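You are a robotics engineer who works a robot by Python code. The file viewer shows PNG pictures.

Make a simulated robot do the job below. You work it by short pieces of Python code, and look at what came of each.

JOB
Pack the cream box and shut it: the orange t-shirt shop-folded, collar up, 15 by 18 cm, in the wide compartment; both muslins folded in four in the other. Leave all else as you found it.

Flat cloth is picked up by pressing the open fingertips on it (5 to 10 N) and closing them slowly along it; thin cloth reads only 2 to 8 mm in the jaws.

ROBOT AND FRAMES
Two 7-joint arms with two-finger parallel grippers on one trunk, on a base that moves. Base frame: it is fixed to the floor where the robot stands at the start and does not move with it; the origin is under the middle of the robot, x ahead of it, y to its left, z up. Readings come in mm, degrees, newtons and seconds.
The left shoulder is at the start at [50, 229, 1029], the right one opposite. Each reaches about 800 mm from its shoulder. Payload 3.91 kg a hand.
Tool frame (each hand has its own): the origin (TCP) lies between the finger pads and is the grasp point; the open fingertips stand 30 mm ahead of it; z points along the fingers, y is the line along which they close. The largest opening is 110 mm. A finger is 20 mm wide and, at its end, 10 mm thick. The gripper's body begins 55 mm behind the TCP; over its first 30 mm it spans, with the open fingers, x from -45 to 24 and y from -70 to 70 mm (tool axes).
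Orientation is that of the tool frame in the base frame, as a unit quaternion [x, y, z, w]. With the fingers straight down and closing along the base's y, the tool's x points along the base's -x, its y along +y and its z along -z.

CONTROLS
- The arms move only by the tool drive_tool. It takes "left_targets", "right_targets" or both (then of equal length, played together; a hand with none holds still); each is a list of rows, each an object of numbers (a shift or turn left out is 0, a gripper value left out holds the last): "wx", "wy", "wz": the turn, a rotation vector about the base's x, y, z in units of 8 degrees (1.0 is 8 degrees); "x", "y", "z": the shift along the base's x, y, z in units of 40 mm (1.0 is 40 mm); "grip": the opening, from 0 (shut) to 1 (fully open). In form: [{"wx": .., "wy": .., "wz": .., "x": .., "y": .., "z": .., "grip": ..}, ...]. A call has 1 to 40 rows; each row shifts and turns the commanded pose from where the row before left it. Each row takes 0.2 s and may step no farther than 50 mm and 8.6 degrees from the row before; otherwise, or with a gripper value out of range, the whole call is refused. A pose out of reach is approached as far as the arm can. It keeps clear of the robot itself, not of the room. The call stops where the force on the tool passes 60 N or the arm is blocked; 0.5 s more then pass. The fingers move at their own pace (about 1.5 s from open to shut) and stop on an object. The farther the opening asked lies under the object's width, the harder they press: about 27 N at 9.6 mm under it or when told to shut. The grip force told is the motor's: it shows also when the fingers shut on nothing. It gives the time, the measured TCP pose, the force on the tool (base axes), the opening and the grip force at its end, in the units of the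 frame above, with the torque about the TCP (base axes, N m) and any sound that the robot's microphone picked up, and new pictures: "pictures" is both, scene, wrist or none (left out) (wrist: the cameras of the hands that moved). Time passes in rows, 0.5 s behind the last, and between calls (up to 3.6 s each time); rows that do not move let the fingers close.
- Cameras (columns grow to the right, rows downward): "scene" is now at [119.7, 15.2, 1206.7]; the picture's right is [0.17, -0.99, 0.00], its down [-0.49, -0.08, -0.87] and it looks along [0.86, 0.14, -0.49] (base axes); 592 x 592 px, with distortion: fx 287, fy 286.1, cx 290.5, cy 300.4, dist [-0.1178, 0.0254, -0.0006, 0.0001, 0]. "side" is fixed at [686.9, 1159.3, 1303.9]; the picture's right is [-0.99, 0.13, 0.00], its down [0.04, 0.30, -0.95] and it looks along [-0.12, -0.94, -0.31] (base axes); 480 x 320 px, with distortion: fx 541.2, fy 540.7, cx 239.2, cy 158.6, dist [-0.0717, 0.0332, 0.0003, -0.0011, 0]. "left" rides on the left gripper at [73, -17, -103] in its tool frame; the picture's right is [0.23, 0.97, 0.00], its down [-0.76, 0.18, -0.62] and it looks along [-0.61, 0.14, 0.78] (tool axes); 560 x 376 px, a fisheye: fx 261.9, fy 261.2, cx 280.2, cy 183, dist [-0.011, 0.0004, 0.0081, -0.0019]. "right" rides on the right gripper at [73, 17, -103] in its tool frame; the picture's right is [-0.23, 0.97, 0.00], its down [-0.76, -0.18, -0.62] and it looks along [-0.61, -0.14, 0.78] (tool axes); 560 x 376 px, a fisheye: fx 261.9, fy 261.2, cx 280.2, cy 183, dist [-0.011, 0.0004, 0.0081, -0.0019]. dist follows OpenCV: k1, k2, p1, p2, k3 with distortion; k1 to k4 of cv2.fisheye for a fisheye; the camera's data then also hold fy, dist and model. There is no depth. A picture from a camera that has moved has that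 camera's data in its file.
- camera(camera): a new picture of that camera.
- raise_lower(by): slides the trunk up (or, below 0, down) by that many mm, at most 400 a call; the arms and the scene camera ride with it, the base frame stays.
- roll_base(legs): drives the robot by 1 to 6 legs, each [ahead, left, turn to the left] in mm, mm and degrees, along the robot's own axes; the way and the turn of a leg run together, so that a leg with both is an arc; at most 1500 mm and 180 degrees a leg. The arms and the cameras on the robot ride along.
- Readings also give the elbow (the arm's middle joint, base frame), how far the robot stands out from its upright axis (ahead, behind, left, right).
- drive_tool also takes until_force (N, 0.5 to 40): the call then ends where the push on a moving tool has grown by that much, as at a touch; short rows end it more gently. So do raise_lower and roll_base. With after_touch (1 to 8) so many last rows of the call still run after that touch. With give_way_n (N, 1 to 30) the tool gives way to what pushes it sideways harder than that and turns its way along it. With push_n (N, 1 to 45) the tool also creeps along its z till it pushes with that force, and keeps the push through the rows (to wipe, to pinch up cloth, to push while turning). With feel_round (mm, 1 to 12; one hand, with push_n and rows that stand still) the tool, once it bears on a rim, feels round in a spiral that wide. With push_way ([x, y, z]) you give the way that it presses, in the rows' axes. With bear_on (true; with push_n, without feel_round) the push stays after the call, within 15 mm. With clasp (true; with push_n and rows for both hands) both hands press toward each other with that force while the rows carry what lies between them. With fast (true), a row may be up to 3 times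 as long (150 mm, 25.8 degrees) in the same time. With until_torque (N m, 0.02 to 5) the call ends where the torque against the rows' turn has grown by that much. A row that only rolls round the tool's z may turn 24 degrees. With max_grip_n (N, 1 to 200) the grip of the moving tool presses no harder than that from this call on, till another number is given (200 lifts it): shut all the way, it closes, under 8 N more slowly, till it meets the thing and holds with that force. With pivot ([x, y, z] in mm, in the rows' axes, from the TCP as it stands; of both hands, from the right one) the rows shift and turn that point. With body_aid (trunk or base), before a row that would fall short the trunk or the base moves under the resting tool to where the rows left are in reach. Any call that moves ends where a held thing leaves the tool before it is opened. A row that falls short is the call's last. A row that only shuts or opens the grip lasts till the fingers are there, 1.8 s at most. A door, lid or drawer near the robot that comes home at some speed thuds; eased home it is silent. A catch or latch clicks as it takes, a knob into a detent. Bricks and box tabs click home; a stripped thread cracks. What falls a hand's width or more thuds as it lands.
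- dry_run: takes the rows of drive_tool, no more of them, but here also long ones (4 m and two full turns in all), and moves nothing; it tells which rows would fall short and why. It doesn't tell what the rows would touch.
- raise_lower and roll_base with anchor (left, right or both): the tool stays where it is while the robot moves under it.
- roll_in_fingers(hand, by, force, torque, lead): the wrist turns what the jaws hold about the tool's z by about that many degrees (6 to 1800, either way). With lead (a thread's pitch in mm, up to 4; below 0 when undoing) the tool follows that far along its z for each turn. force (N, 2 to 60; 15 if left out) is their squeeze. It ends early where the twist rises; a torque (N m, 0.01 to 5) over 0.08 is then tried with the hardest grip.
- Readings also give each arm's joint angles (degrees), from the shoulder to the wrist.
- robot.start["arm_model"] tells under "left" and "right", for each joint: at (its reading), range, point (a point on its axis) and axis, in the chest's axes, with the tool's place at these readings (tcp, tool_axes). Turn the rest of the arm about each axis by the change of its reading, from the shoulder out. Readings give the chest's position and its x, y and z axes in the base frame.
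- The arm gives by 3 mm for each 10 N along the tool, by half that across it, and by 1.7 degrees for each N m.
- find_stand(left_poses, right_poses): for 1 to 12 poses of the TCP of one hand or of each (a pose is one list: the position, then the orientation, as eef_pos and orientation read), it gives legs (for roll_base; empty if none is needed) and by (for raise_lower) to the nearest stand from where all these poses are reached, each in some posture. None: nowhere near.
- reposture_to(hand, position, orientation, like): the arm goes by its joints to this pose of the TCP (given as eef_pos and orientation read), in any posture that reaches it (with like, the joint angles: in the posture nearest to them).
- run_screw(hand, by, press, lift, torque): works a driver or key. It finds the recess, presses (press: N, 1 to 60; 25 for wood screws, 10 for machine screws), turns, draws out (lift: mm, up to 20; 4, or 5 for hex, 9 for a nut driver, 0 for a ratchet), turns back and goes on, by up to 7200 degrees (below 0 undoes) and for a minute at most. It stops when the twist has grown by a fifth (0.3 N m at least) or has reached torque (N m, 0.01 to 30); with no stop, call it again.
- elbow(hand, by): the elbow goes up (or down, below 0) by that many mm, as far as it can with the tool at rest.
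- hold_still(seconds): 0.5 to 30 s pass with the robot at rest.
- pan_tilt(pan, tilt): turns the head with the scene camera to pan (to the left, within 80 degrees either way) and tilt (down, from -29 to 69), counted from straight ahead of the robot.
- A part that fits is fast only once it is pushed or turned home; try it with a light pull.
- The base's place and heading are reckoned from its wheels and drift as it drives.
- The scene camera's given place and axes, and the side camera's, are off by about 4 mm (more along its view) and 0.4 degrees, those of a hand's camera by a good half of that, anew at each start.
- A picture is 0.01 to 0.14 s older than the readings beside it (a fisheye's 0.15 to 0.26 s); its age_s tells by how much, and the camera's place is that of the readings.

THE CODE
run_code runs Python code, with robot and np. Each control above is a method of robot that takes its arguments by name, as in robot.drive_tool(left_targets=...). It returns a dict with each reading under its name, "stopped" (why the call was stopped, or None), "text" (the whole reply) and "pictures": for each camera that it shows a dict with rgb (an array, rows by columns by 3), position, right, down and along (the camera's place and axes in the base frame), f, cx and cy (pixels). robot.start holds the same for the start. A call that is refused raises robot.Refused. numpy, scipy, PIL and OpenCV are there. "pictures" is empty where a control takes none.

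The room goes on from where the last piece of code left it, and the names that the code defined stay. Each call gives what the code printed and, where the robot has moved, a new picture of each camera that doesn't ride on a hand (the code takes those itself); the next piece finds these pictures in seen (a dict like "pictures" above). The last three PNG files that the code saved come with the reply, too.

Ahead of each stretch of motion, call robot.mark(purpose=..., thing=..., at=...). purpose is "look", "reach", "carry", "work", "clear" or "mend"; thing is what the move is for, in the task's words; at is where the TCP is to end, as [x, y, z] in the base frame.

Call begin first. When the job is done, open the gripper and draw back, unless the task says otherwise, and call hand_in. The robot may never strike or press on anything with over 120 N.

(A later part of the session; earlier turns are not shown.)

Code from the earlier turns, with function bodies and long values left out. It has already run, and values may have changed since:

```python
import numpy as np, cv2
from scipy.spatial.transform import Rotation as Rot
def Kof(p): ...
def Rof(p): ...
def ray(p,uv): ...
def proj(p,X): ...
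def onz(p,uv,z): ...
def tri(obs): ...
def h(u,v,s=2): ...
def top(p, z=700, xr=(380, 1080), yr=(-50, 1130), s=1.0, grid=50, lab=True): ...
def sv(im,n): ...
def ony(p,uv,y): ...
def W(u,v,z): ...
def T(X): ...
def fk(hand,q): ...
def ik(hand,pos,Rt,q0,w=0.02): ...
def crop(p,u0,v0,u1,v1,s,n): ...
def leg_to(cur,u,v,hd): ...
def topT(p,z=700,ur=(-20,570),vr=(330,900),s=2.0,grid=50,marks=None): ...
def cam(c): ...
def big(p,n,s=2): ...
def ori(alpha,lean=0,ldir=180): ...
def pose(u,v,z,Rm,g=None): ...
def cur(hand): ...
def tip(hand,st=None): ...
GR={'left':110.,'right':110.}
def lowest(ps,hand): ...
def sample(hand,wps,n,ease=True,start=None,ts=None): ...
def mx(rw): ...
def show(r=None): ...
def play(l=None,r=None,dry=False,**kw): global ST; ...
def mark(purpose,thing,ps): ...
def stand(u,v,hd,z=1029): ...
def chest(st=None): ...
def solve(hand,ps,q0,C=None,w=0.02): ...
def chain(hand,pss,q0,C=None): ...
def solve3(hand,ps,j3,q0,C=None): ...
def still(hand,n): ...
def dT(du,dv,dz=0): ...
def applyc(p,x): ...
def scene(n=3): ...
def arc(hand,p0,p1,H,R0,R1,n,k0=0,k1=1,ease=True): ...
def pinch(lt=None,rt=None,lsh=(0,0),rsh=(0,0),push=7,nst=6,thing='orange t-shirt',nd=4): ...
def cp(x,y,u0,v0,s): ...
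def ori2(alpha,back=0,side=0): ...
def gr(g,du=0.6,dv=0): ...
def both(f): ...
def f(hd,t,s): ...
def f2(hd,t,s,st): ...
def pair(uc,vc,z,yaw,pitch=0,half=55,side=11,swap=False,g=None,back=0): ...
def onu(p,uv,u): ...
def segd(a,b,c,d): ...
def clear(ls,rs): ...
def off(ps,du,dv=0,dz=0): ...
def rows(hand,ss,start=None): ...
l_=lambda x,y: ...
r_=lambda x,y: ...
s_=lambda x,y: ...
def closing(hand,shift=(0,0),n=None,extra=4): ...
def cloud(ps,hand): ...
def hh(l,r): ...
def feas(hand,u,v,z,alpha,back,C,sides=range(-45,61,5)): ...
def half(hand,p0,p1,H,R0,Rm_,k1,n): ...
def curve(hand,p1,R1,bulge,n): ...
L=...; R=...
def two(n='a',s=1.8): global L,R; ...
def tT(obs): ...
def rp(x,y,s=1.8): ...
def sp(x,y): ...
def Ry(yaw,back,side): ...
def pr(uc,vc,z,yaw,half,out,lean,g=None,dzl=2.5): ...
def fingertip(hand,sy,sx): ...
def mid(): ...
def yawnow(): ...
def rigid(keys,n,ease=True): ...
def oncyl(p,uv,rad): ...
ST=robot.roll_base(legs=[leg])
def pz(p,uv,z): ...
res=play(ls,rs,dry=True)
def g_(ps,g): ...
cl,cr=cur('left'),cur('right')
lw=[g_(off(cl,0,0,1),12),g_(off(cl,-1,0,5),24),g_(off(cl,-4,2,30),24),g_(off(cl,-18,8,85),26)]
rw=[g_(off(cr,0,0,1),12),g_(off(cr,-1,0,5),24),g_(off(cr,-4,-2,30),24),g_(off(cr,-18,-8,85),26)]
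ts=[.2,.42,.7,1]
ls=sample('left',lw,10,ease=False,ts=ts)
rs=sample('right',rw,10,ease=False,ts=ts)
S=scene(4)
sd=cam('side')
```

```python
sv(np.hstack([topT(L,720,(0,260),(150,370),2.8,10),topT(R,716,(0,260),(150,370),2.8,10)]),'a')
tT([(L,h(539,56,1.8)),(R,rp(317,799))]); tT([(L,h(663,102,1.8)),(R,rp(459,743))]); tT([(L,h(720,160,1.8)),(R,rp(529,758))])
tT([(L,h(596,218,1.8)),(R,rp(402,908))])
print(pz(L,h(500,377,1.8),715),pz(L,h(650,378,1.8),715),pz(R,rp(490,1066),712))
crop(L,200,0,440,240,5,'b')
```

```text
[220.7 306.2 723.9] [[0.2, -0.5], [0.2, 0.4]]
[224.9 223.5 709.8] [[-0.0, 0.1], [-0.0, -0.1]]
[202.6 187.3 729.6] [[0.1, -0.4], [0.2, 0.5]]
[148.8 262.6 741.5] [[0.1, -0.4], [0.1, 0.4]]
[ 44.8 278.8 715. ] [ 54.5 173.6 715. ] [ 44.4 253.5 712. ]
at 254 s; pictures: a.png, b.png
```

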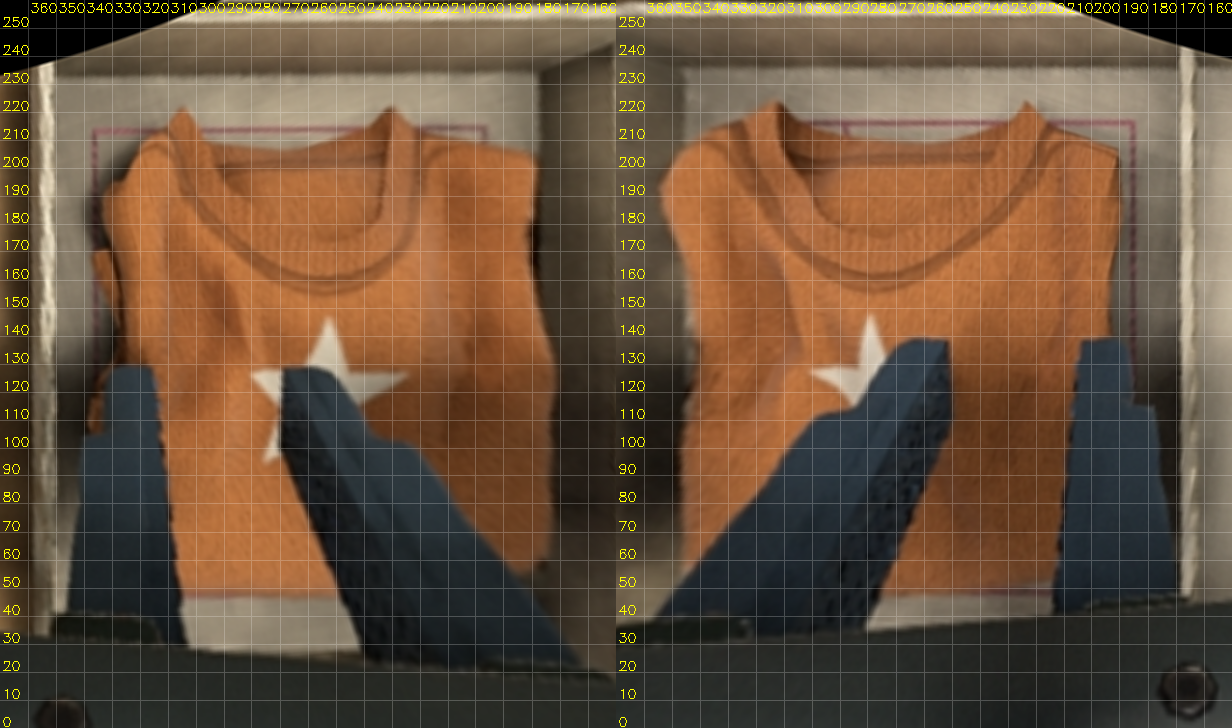

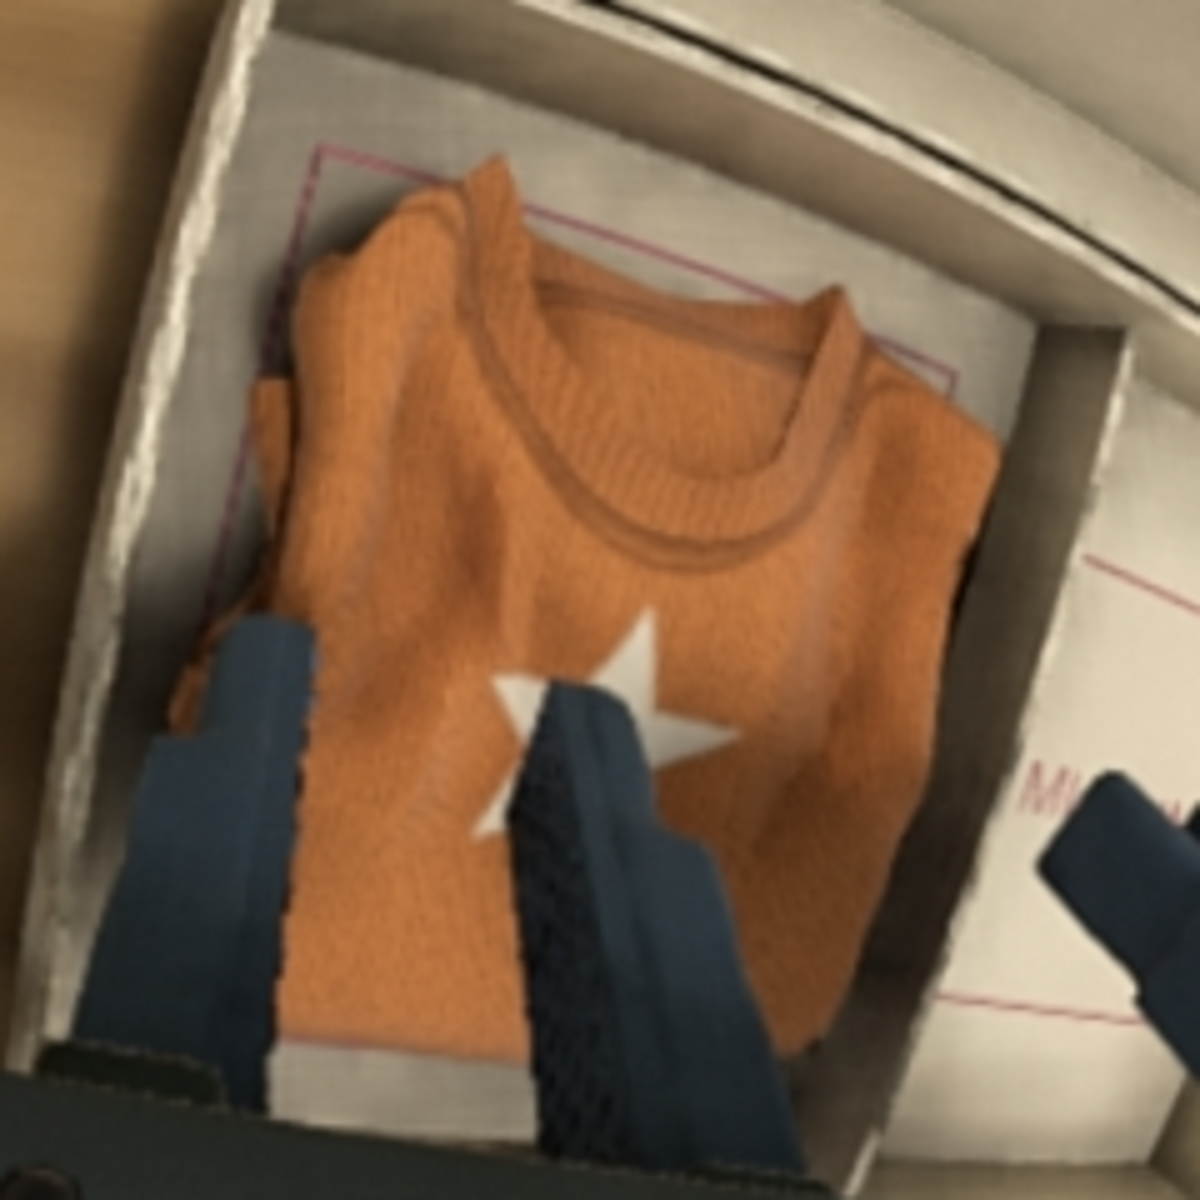

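```python
leg=leg_to(ST['robot x, y, heading'],-330,915,0); print(leg)
robot.mark(purpose='reach',thing='green muslin',at=[float(x) for x in W(70,800,780).round(1)])
ST=robot.roll_base(legs=[leg]); show(); print(ST['robot x, y, heading'],T(ST['robot x, y, heading'][:2]))
S=scene(6); big(S,'a',2)
sv(topT(S,700,(-40,540),(640,1120),2.0,20),'b')
```

```text
[-7.558956104155121, 507.9638790273425, 2.4999999999999987]
t 258.8 stopped None []
left tip [138.1 848.3 804.9] F [0.1, 0.0, 0.7] w 25.4 gf 0.0 q [92.7, 11.8, -96.1, 98.1, 73.0, -73.7, -84.2] elb [  25. 1180. 1040.]
right tip [149.4 720.7 801.4] F [0.0, 0.4, 0.2] w 25.6 gf 0.1 q [89.7, 55.7, -93.7, 114.7, -102.2, 68.2, 61.9] elb [ -88.  433. 1026.]
chest z 1027.7
[183.5, 941.4, -5.2] [-329.67339503  906.82482465]
at 259 s; pictures: scene, side, a.png, b.png
```

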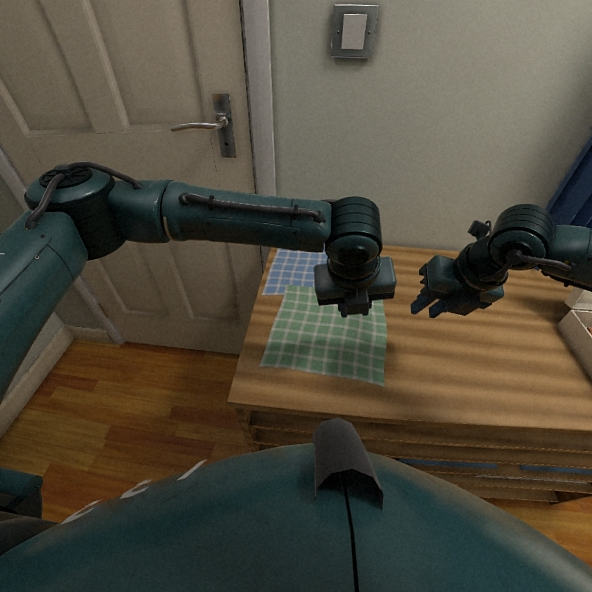

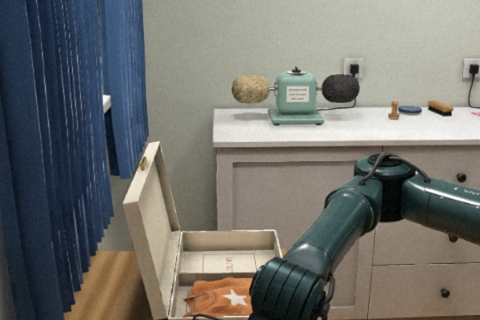

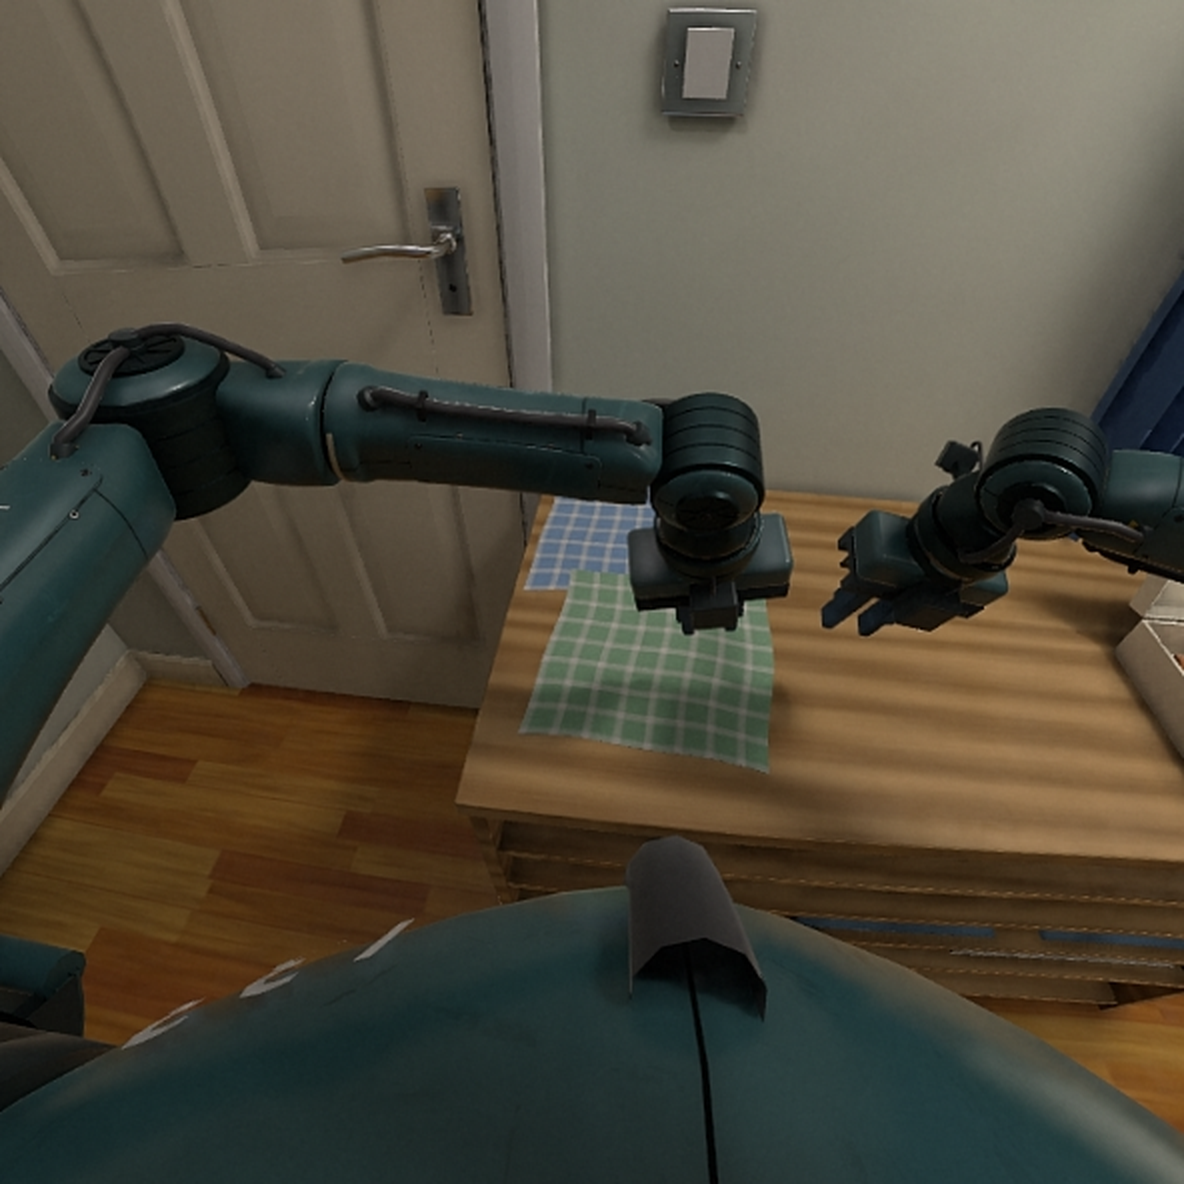

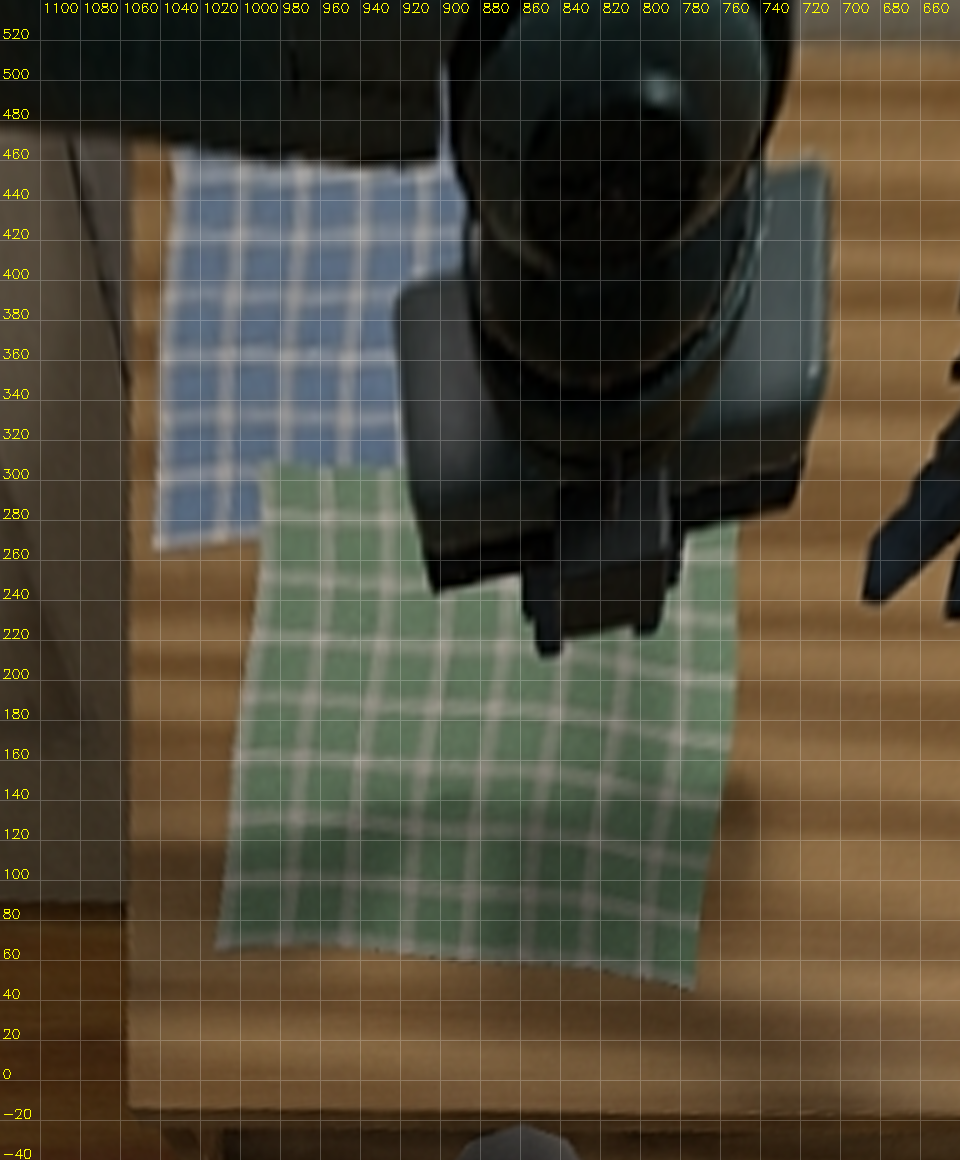

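```python
RG=ori2(85,0,0)
lt=pose(86,1001,742,RG,24); rt=pose(64,785,740,RG,24)
ls=sample('left',[pose(110,955,785,ori2(45,8,4),24),lt],17); rs=sample('right',[pose(105,752,785,ori2(40,8,-4),24),rt],17)
print([round(hh(a,b)) for a,b in zip(ls,rs)])
clear(ls[4::4],rs[4::4])
res=play(ls,rs,dry=True)
if 'every row' in res['text']:
    mark('reach','green muslin',rs[-1])
    play(ls,rs)
    two()
    sv(np.hstack([topT(L,701.5,(20,160),(940,1060),4.5,10),topT(R,699,(0,140),(730,850),4.5,10)]),'c')
```

```text
[18, 23, 29, 35, 39, 42, 54, 73, 76, 67, 67, 62, 56, 55, 55, 54, 53]
[ 92.  19. -95. 103.  76. -77. -72.] 0 [ 91.  53. -95. 115. -99.  72.  47.] 0 fore-L/hand-R 222.0 hand-L/fore-R 223.0 fore/fore 225.0 up 458.0 427.0
[ 90.  28. -95. 107.  82. -80. -52.] 0 [ 92.  46. -98. 115. -97.  78.  25.] 0 fore-L/hand-R 232.0 hand-L/fore-R 233.0 fore/fore 233.0 up 458.0 458.0
[ 87.  31. -96. 107.  83. -82. -30.] 0 [  90.   41. -100.  115.  -95.   79.    2.] 0 fore-L/hand-R 226.0 hand-L/fore-R 227.0 fore/fore 227.0 up 458.0 458.0
[ 86.  32. -97. 107.  84. -82. -20.] 0 [  89.   38. -102.  114.  -96.   79.   -8.] 0 fore-L/hand-R 217.0 hand-L/fore-R 217.0 fore/fore 217.0 up 458.0 458.0
{'left_targets': (np.float64(17.2), np.float64(7.6)), 'right_targets': (np.float64(11.1), np.float64(8.2))} lowest body [827, 825]
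every row is in reach
{'left_targets': (np.float64(17.2), np.float64(7.6)), 'right_targets': (np.float64(11.1), np.float64(8.2))} lowest body [827, 825]
t 262.7 stopped None []
left tip [  85.5 1000.8  742.4] F [-0.2, -0.3, 0.6] w 25.4 gf 0.0 q [84.4, 32.0, -95.2, 106.6, 83.3, -83.6, -20.1] elb [ -10. 1283.  998.]
right tip [ 64.1 785.2 740.1] F [0.3, 0.2, -0.2] w 25.6 gf 0.1 q [88.6, 37.9, -101.1, 113.8, -95.9, 79.6, -8.2] elb [ -23.  503. 1017.]
chest z 1026.6
wall s 1.1
at 263 s; pictures: scene, side, a.png, c.png
```

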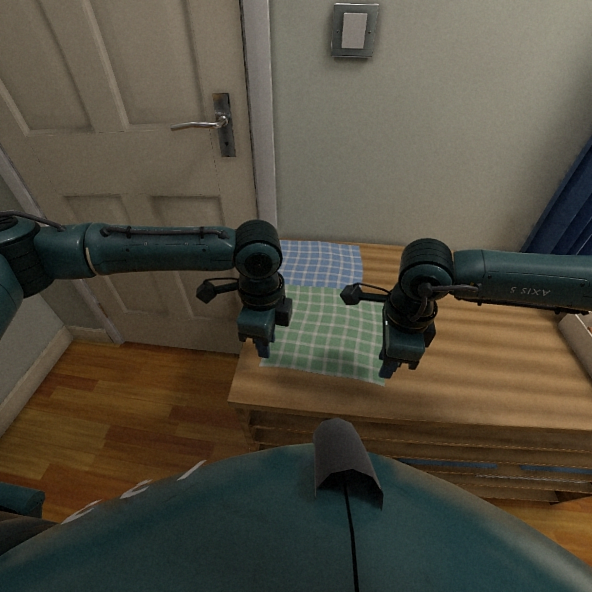

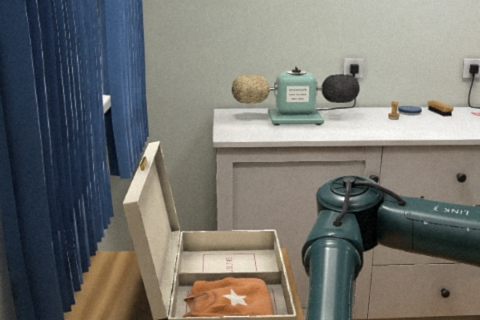

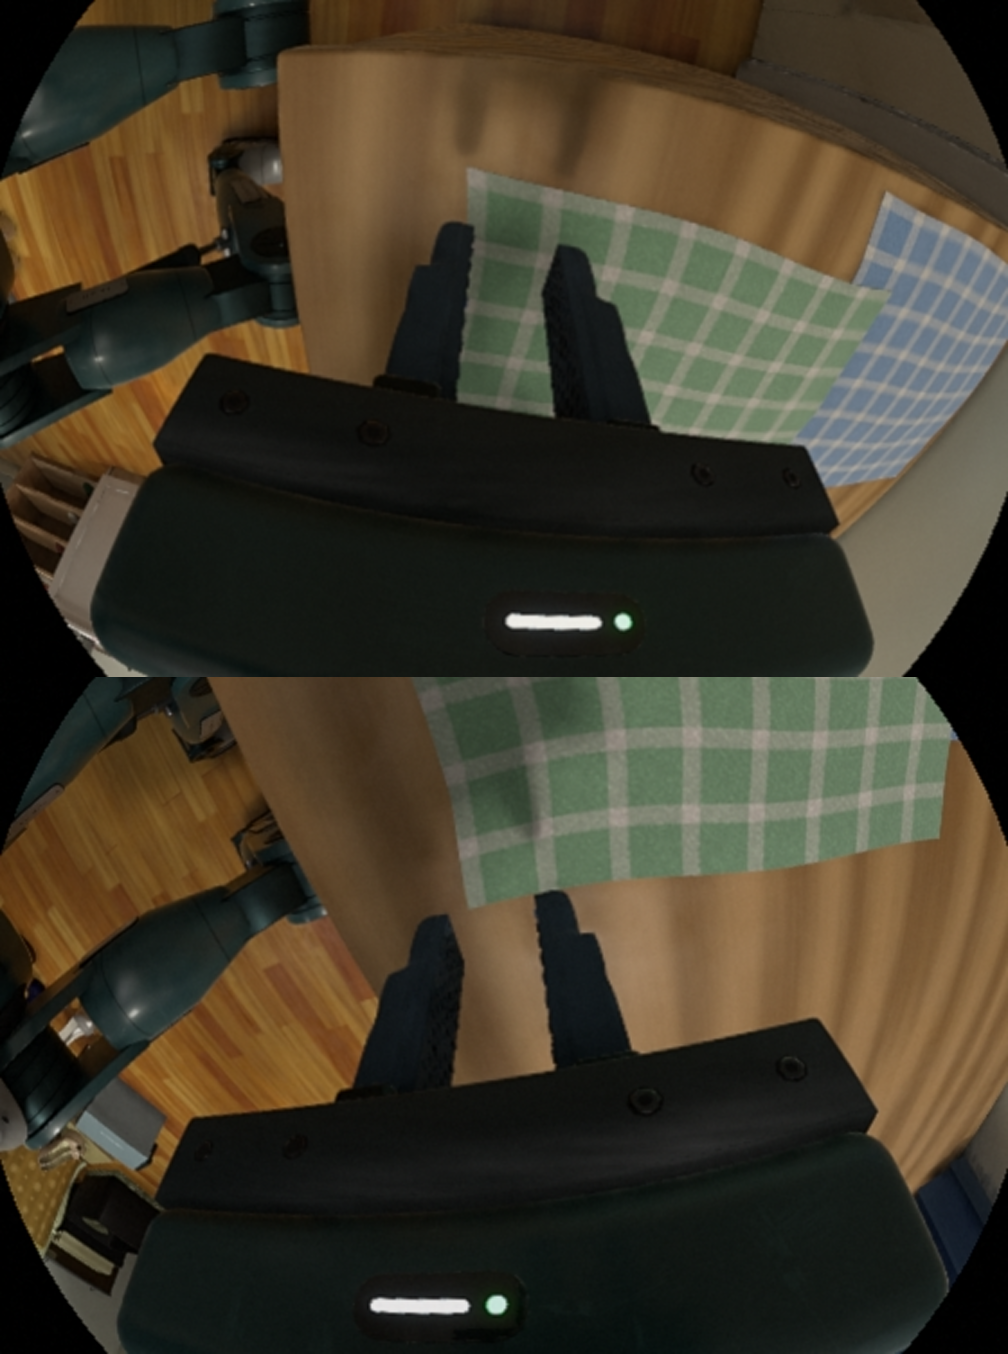

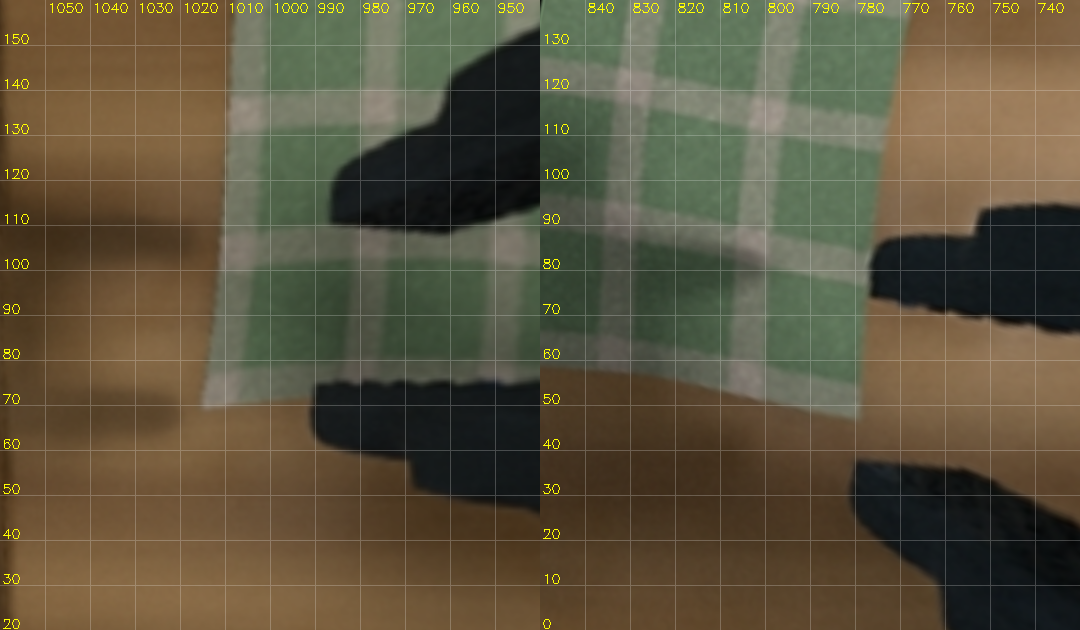

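```python
GR['left']=25.4; GR['right']=25.4
lt=pose(91,1001,709,ori2(88,0,0),25.4); rt=pose(69.5,790,707,ori2(83,0,0),25.4)
pinch(lt,rt,(-11,0),(-11,1),push=7,nst=5,thing='green muslin',nd=4)
two()
```

```text
{'left_targets': (np.float64(11.7), np.float64(1.0)), 'right_targets': (np.float64(11.7), np.float64(0.7))} lowest body [794, 792]
t 263.9 stopped None []
left tip [  91.2 1000.9  708.2] F [0.1, 0.0, 0.6] w 25.4 gf 0.0 q [81.9, 30.9, -98.2, 103.6, 80.2, -79.9, -18.0] elb [  -9. 1278.  985.]
right tip [ 69.7 790.  706.7] F [-0.2, 0.3, 0.0] w 25.6 gf 0.0 q [85.0, 35.8, -103.0, 110.4, -99.5, 76.7, -7.0] elb [ -19.  512. 1000.]
chest z 1027.1
wall s 0.4
{'left_targets': (np.float64(1.8), np.float64(0.0)), 'right_targets': (np.float64(1.8), np.float64(0.0))} lowest body [793, 792]
t 267.1 stopped None []
left tip [  81.3 1000.4  703.1] F [1.6, -0.4, 6.6] w 0.0 gf 20.8 q [81.0, 31.6, -98.4, 105.8, 78.6, -79.3, -16.3] elb [ -11. 1281.  981.]
right tip [ 60.  791.7 699.1] F [1.6, 0.5, 6.9] w 7.8 gf 11.5 q [83.9, 36.0, -103.5, 112.0, -101.4, 76.1, -5.0] elb [-19. 511. 994.]
chest z 1027.1
wall s 3.3
at 267 s; pictures: scene, side, a.png
```

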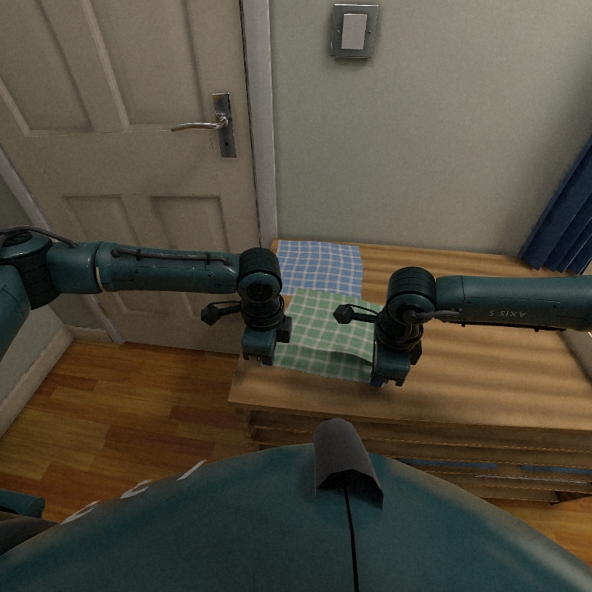

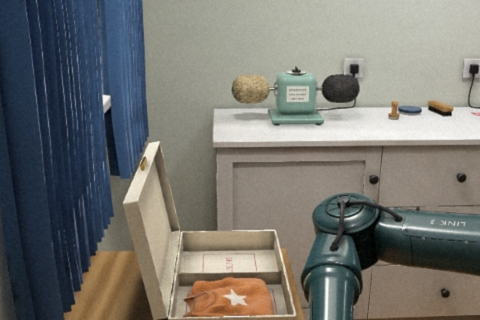

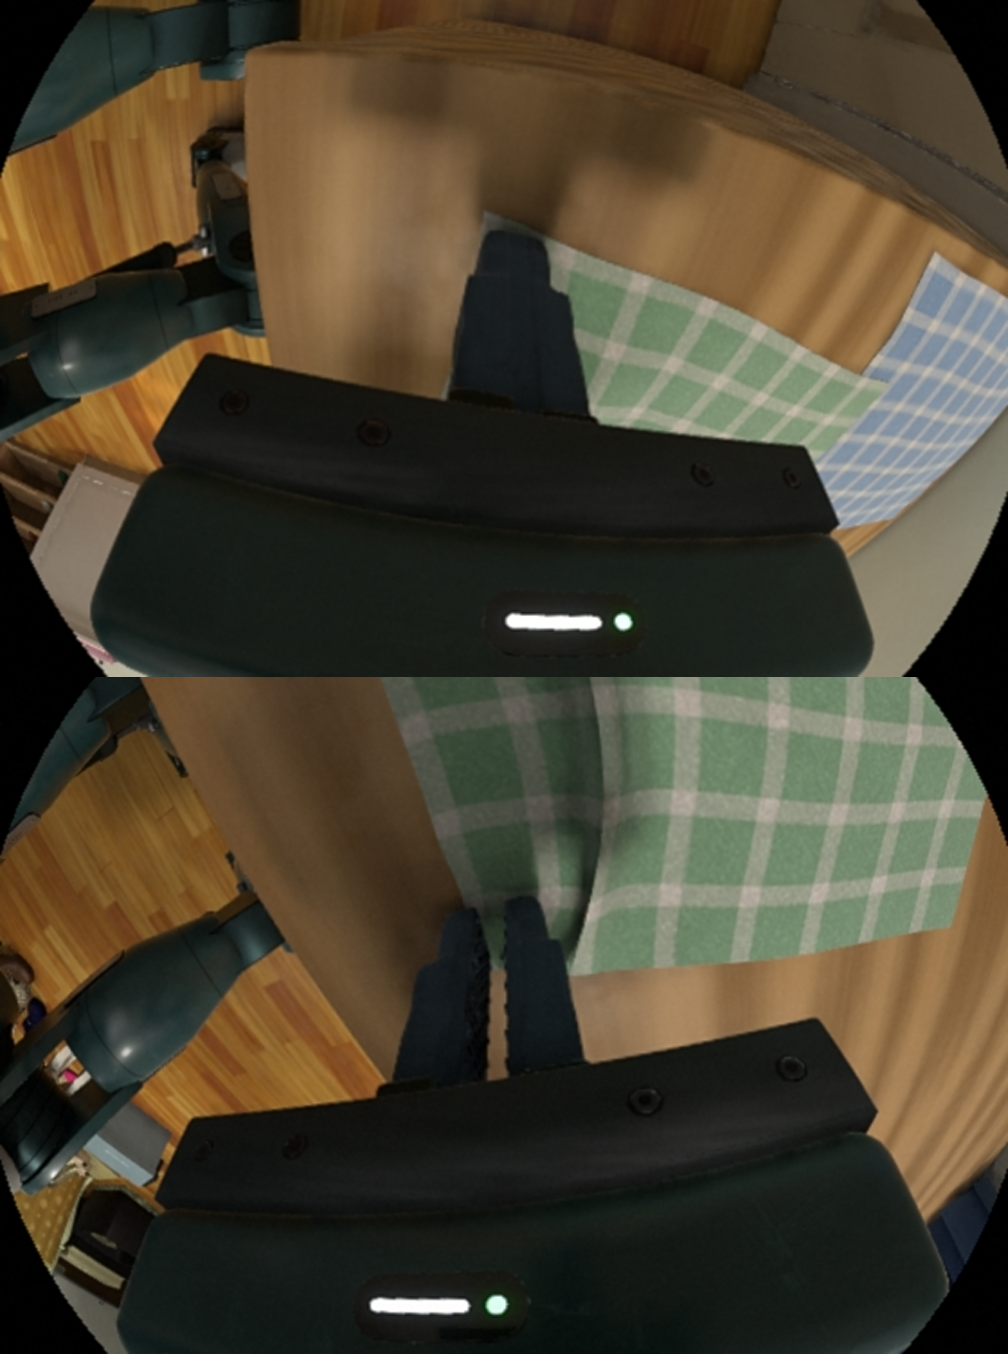

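```python
print(ST['text'])
crop(R,220,90,380,200,7,'a'); crop(L,230,90,390,200,7,'b')
sv(np.hstack([topT(L,701.5,(20,160),(940,1060),4.5,10),topT(R,699,(0,140),(750,870),4.5,10)]),'c')
```

```text
clock: 267.1
left_eef_pos: [601.2, 996.7, 733.1]
left_orientation: [0.751, 0.661, 0.001, 0.004]
left_force: [1.6, -0.4, 6.6]
left_mean force: [1.63, -0.42, 6.9]
left_moment: [-0.02, 0.01, -0.01]
left_grip_width: 0.0
left_grasp_force: 20.8
left_joint angles: [81.0, 31.6, -98.4, 105.8, 78.6, -79.3, -16.3]
left_elbow: [535.0, 1285.0, 981.3]
right_eef_pos: [560.8, 790.8, 729.1]
right_orientation: [0.777, 0.629, 0.001, 0.001]
right_force: [1.6, 0.5, 6.9]
right_mean force: [1.62, 0.43, 6.91]
right_moment: [-0.03, -0.08, 0.01]
right_grip_width: 7.8
right_grasp_force: 11.5
right_joint angles: [83.9, 36.0, -103.5, 112.0, -101.4, 76.1, -5.0]
right_elbow: [456.2, 519.0, 994.0]
left joints allow a turn about the tool's z of: [150.0, -190.0]
right joints allow a turn about the tool's z of: [180.0, -170.0]
trunk travel left (down, up): [-248.0, 255.0]
robot x, y, heading: [183.5, 941.3, -5.2]
stands out: [470.0, 300.0, 430.0, 460.0]
chest position: [181.7, 940.4, 1027.1]
chest axes: [[0.9961, -0.0887, 0.0006], [0.0887, 0.9961, -0.0001], [-0.0006, 0.0001, 1.0]]
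head pan, tilt: [6.1, 44.9]
at 267 s; pictures: a.png, b.png, c.png
```

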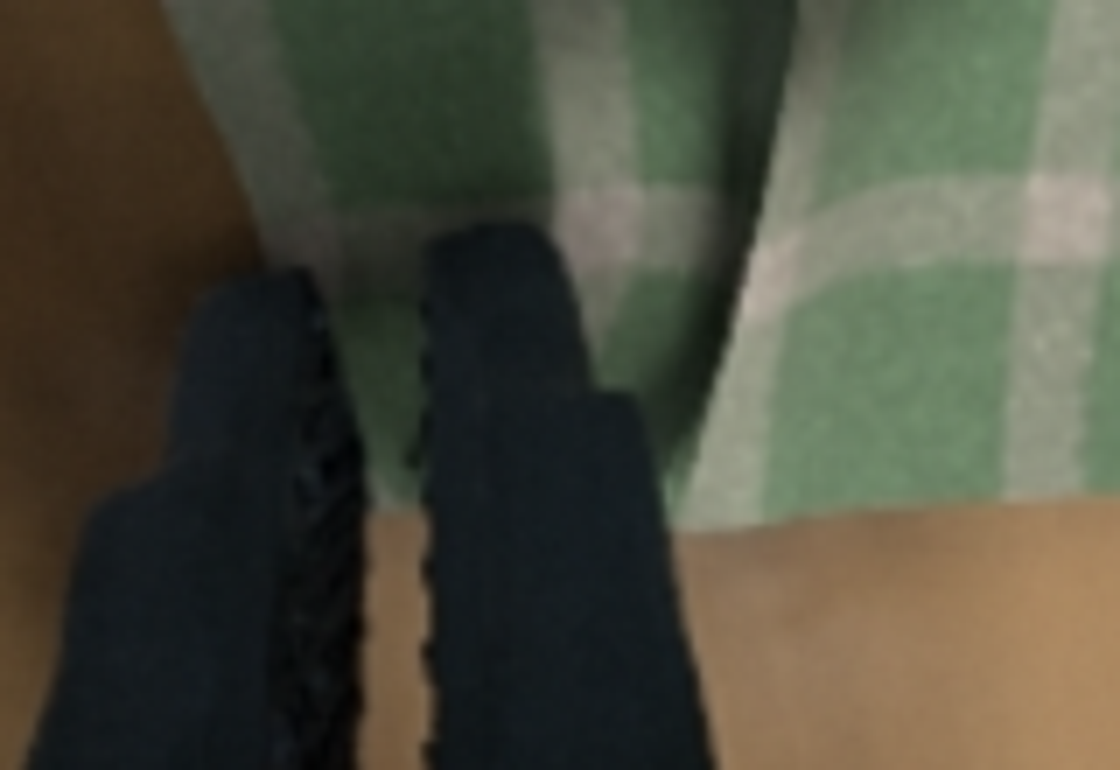

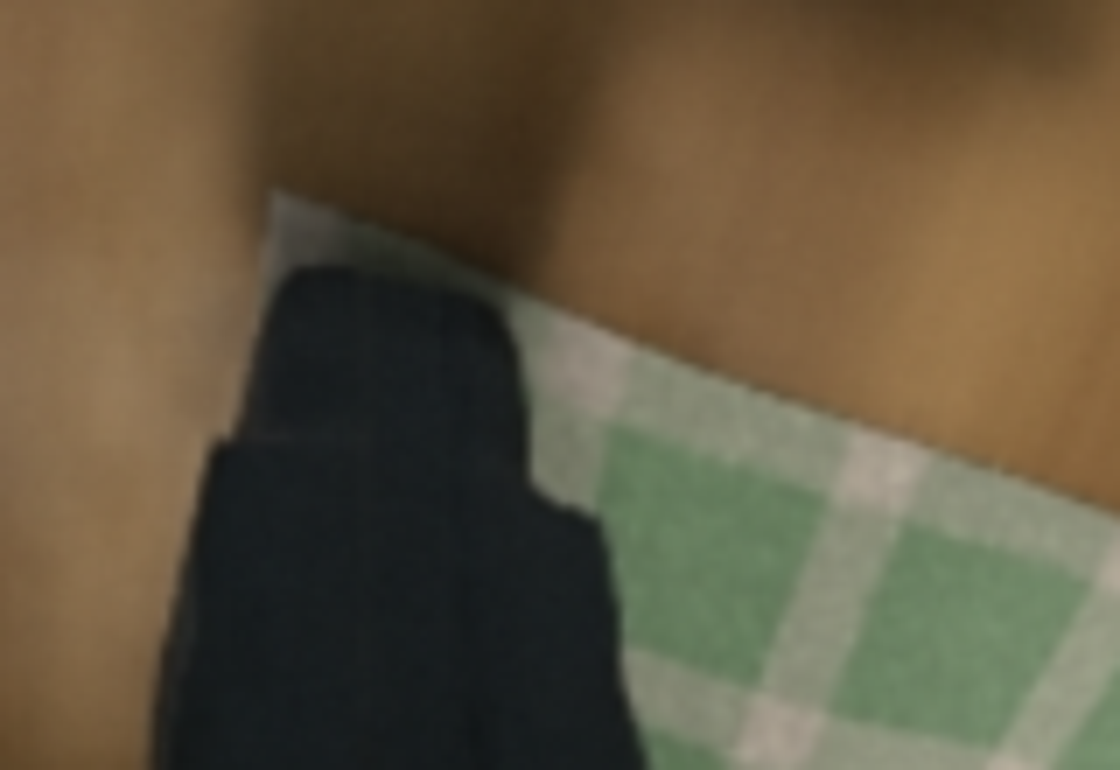

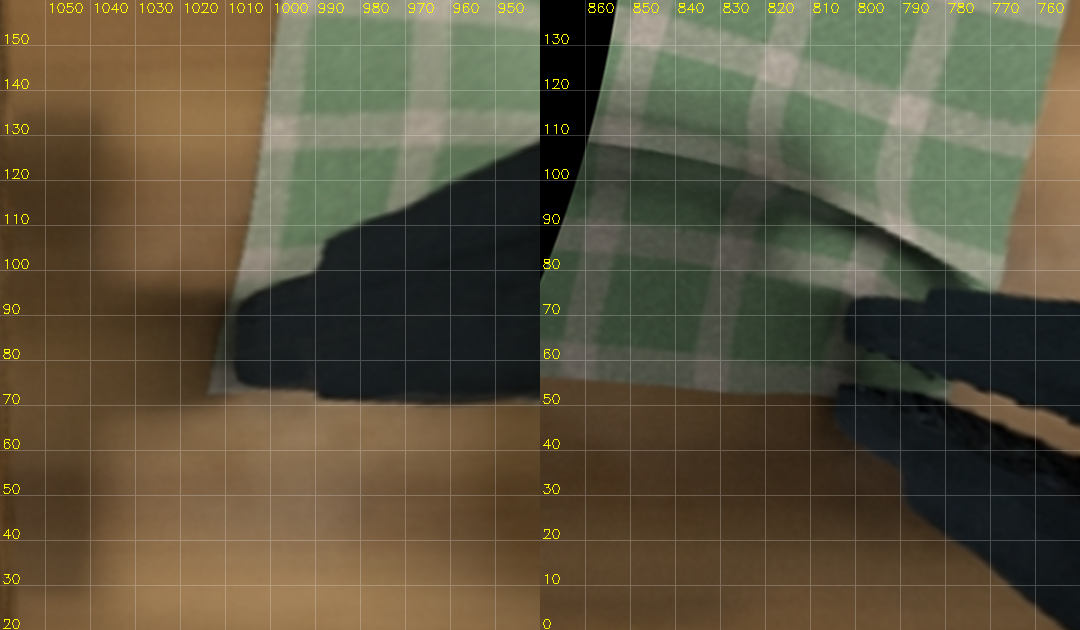

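```python
ls=sample('left',[g_(off(cur('left'),2,0,12),12),pose(100,999,728,ori2(86,0,0),42)],5,ease=False); rs=sample('right',[g_(off(cur('right'),0,0,14),14),pose(68,788,730,ori2(83,0,0),42)],5,ease=False)
ls+= [ls[-1]]; rs+=[rs[-1]]
mark('mend','green muslin',rs[-1])
play(ls,rs)
print(ST['left_moment'],ST['right_moment'],[Rot.from_quat(ST[k+'_orientation']).as_matrix()[2].round(4) for k in('left','right')])
two()
sv(np.hstack([topT(L,701.5,(20,160),(940,1060),4.5,10),topT(R,699,(0,140),(750,870),4.5,10)]),'c')
```

```text
{'left_targets': (np.float64(8.0), np.float64(0.6)), 'right_targets': (np.float64(7.2), np.float64(0.1))} lowest body [795, 791]
t 268.6 stopped None []
left tip [ 99.1 999.  725.2] F [0.0, 0.1, 0.7] w 41.9 gf 0.0 q [83.1, 30.5, -96.4, 102.4, 82.1, -81.8, -21.1] elb [  -7. 1276.  991.]
right tip [ 66.6 786.8 726.9] F [-0.1, -0.4, -0.2] w 42.4 gf 0.1 q [86.6, 37.2, -101.3, 112.4, -97.6, 78.8, -6.6] elb [ -21.  506. 1008.]
chest z 1027.1
wall s 1.6
[-0.01, 0.02, -0.01] [0.05, -0.03, -0.01] [array([-2.0e-04, -2.8e-03, -1.0e+00]), array([ 0.0013, -0.0016, -1.    ])]
at 269 s; pictures: scene, side, a.png, c.png
```

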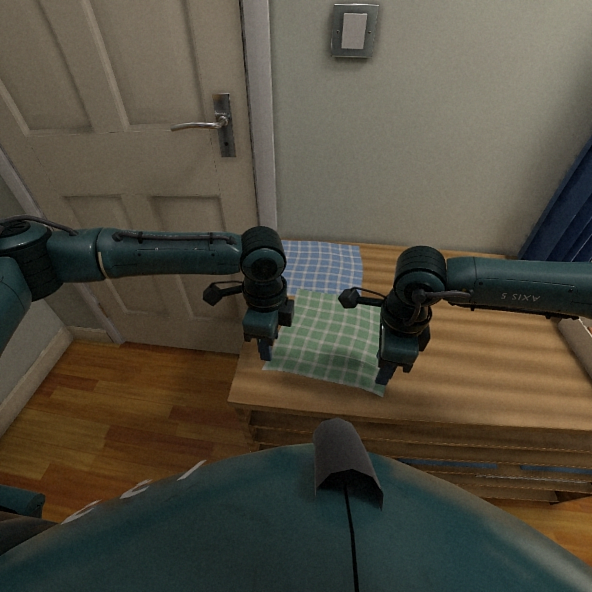

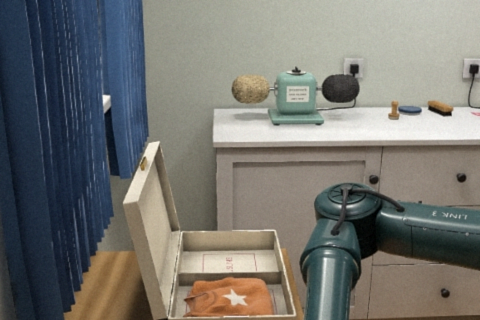

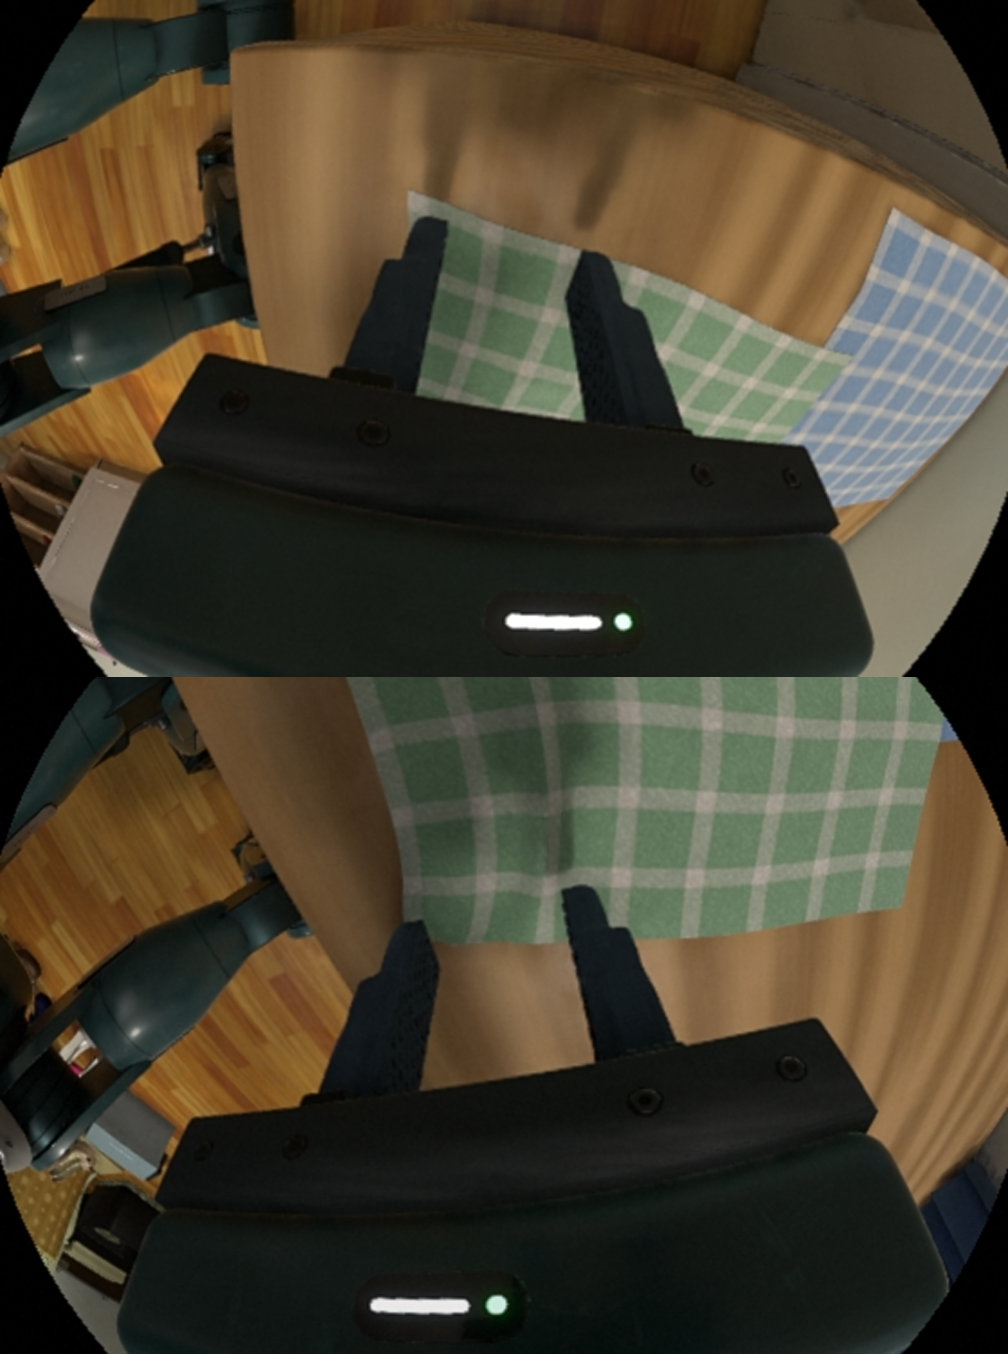

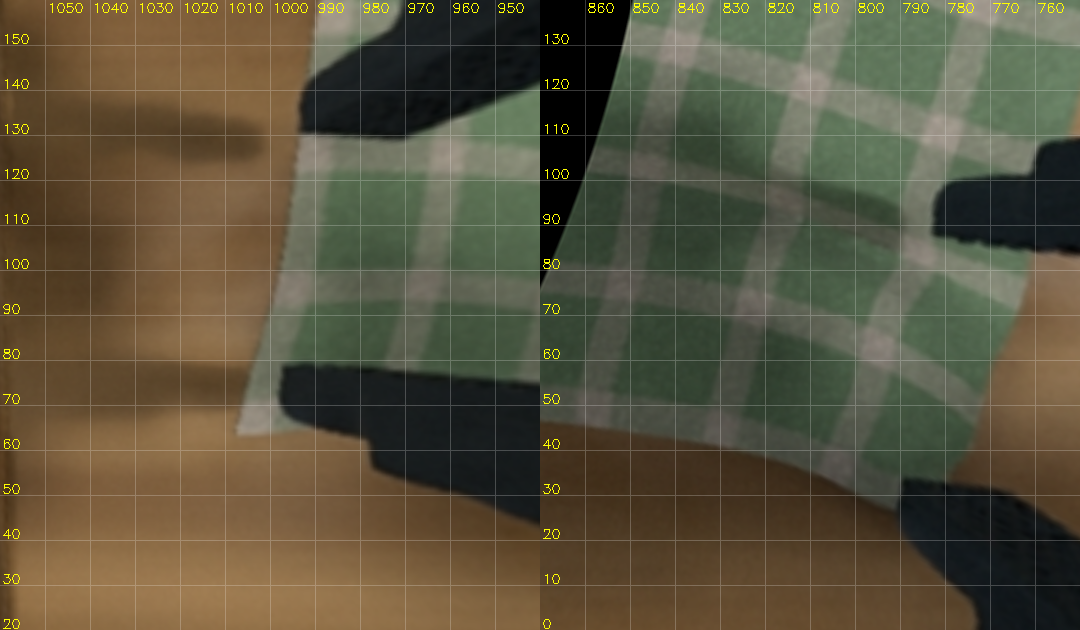

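```python
M0={k:np.array(ST[k+'_moment']) for k in('left','right')}; F0={k:np.array(ST[k+'_force']) for k in('left','right')}
lt=pose(98,988,708,ori2(81,-0.3,0),42); rt=pose(60,783,706,ori2(73,0.2,0),42)
mark('reach','green muslin',rt)
play(sample('left',[lt],4),sample('right',[rt],4))
play(still('left',5),still('right',5),push_n=8,push_way=[0,0,-1])
def cop(hd):
    F=np.array(ST.get(hd+'_mean force',ST[hd+'_force']))-F0[hd]; M=np.array(ST[hd+'_moment'])-M0[hd]; Rm=cur(hd)[1]
    rz=-0.03; rx=(rz*F[0]-M[1])/F[2]; ry=(M[0]+rz*F[1])/F[2]
    r=Rm.inv().apply([rx*1000,ry*1000,0]); print(hd,'F',F.round(1),'M',M.round(2),'centre of pressure in tool x,y',r[:2].round(1),'tilt',np.degrees(Rm.as_matrix()[2,:2]).round(2))
cop('left'); cop('right')
two()
```

```text
{'left_targets': (np.float64(7.1), np.float64(1.8)), 'right_targets': (np.float64(7.7), np.float64(3.4))} lowest body [793, 791]
t 269.9 stopped None []
left tip [ 98.1 988.5 707.3] F [0.1, 0.2, 0.8] w 41.9 gf 0.0 q [81.4, 27.9, -97.5, 100.2, 80.9, -80.8, -25.7] elb [  -3. 1263.  982.]
right tip [ 59.9 783.3 705.5] F [-0.4, 0.1, -0.2] w 42.4 gf 0.0 q [83.9, 37.9, -102.4, 113.3, -101.3, 77.1, 4.8] elb [-25. 503. 996.]
chest z 1027.1
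wall s 0.7
{'left_targets': (np.float64(0.0), np.float64(0.0)), 'right_targets': (np.float64(0.0), np.float64(0.0))} lowest body [791, 790]
t 271.0 stopped None []
left tip [ 98.4 987.7 702.9] F [-0.7, 1.5, 9.9] w 41.9 gf 0.1 q [80.8, 27.9, -97.7, 100.1, 79.9, -80.1, -25.9] elb [  -3. 1263.  980.]
right tip [ 59.5 783.3 699.1] F [-0.7, -1.1, 8.9] w 42.2 gf 0.1 q [83.1, 37.7, -102.7, 112.6, -102.0, 76.5, 4.4] elb [-25. 504. 992.]
chest z 1027.4
wall s 1.1
left F [-0.5  0.6  4.4] M [-0.01 -0.04  0.03] centre of pressure in tool x,y [-3.3 13.8] tilt [ 0.37 -0.29]
right F [-0.4 -0.1  4.1] M [-0.09  0.14  0.03] centre of pressure in tool x,y [-31.7 -20.6] tilt [0.13 0.22]
at 271 s; pictures: scene, side, a.png
```

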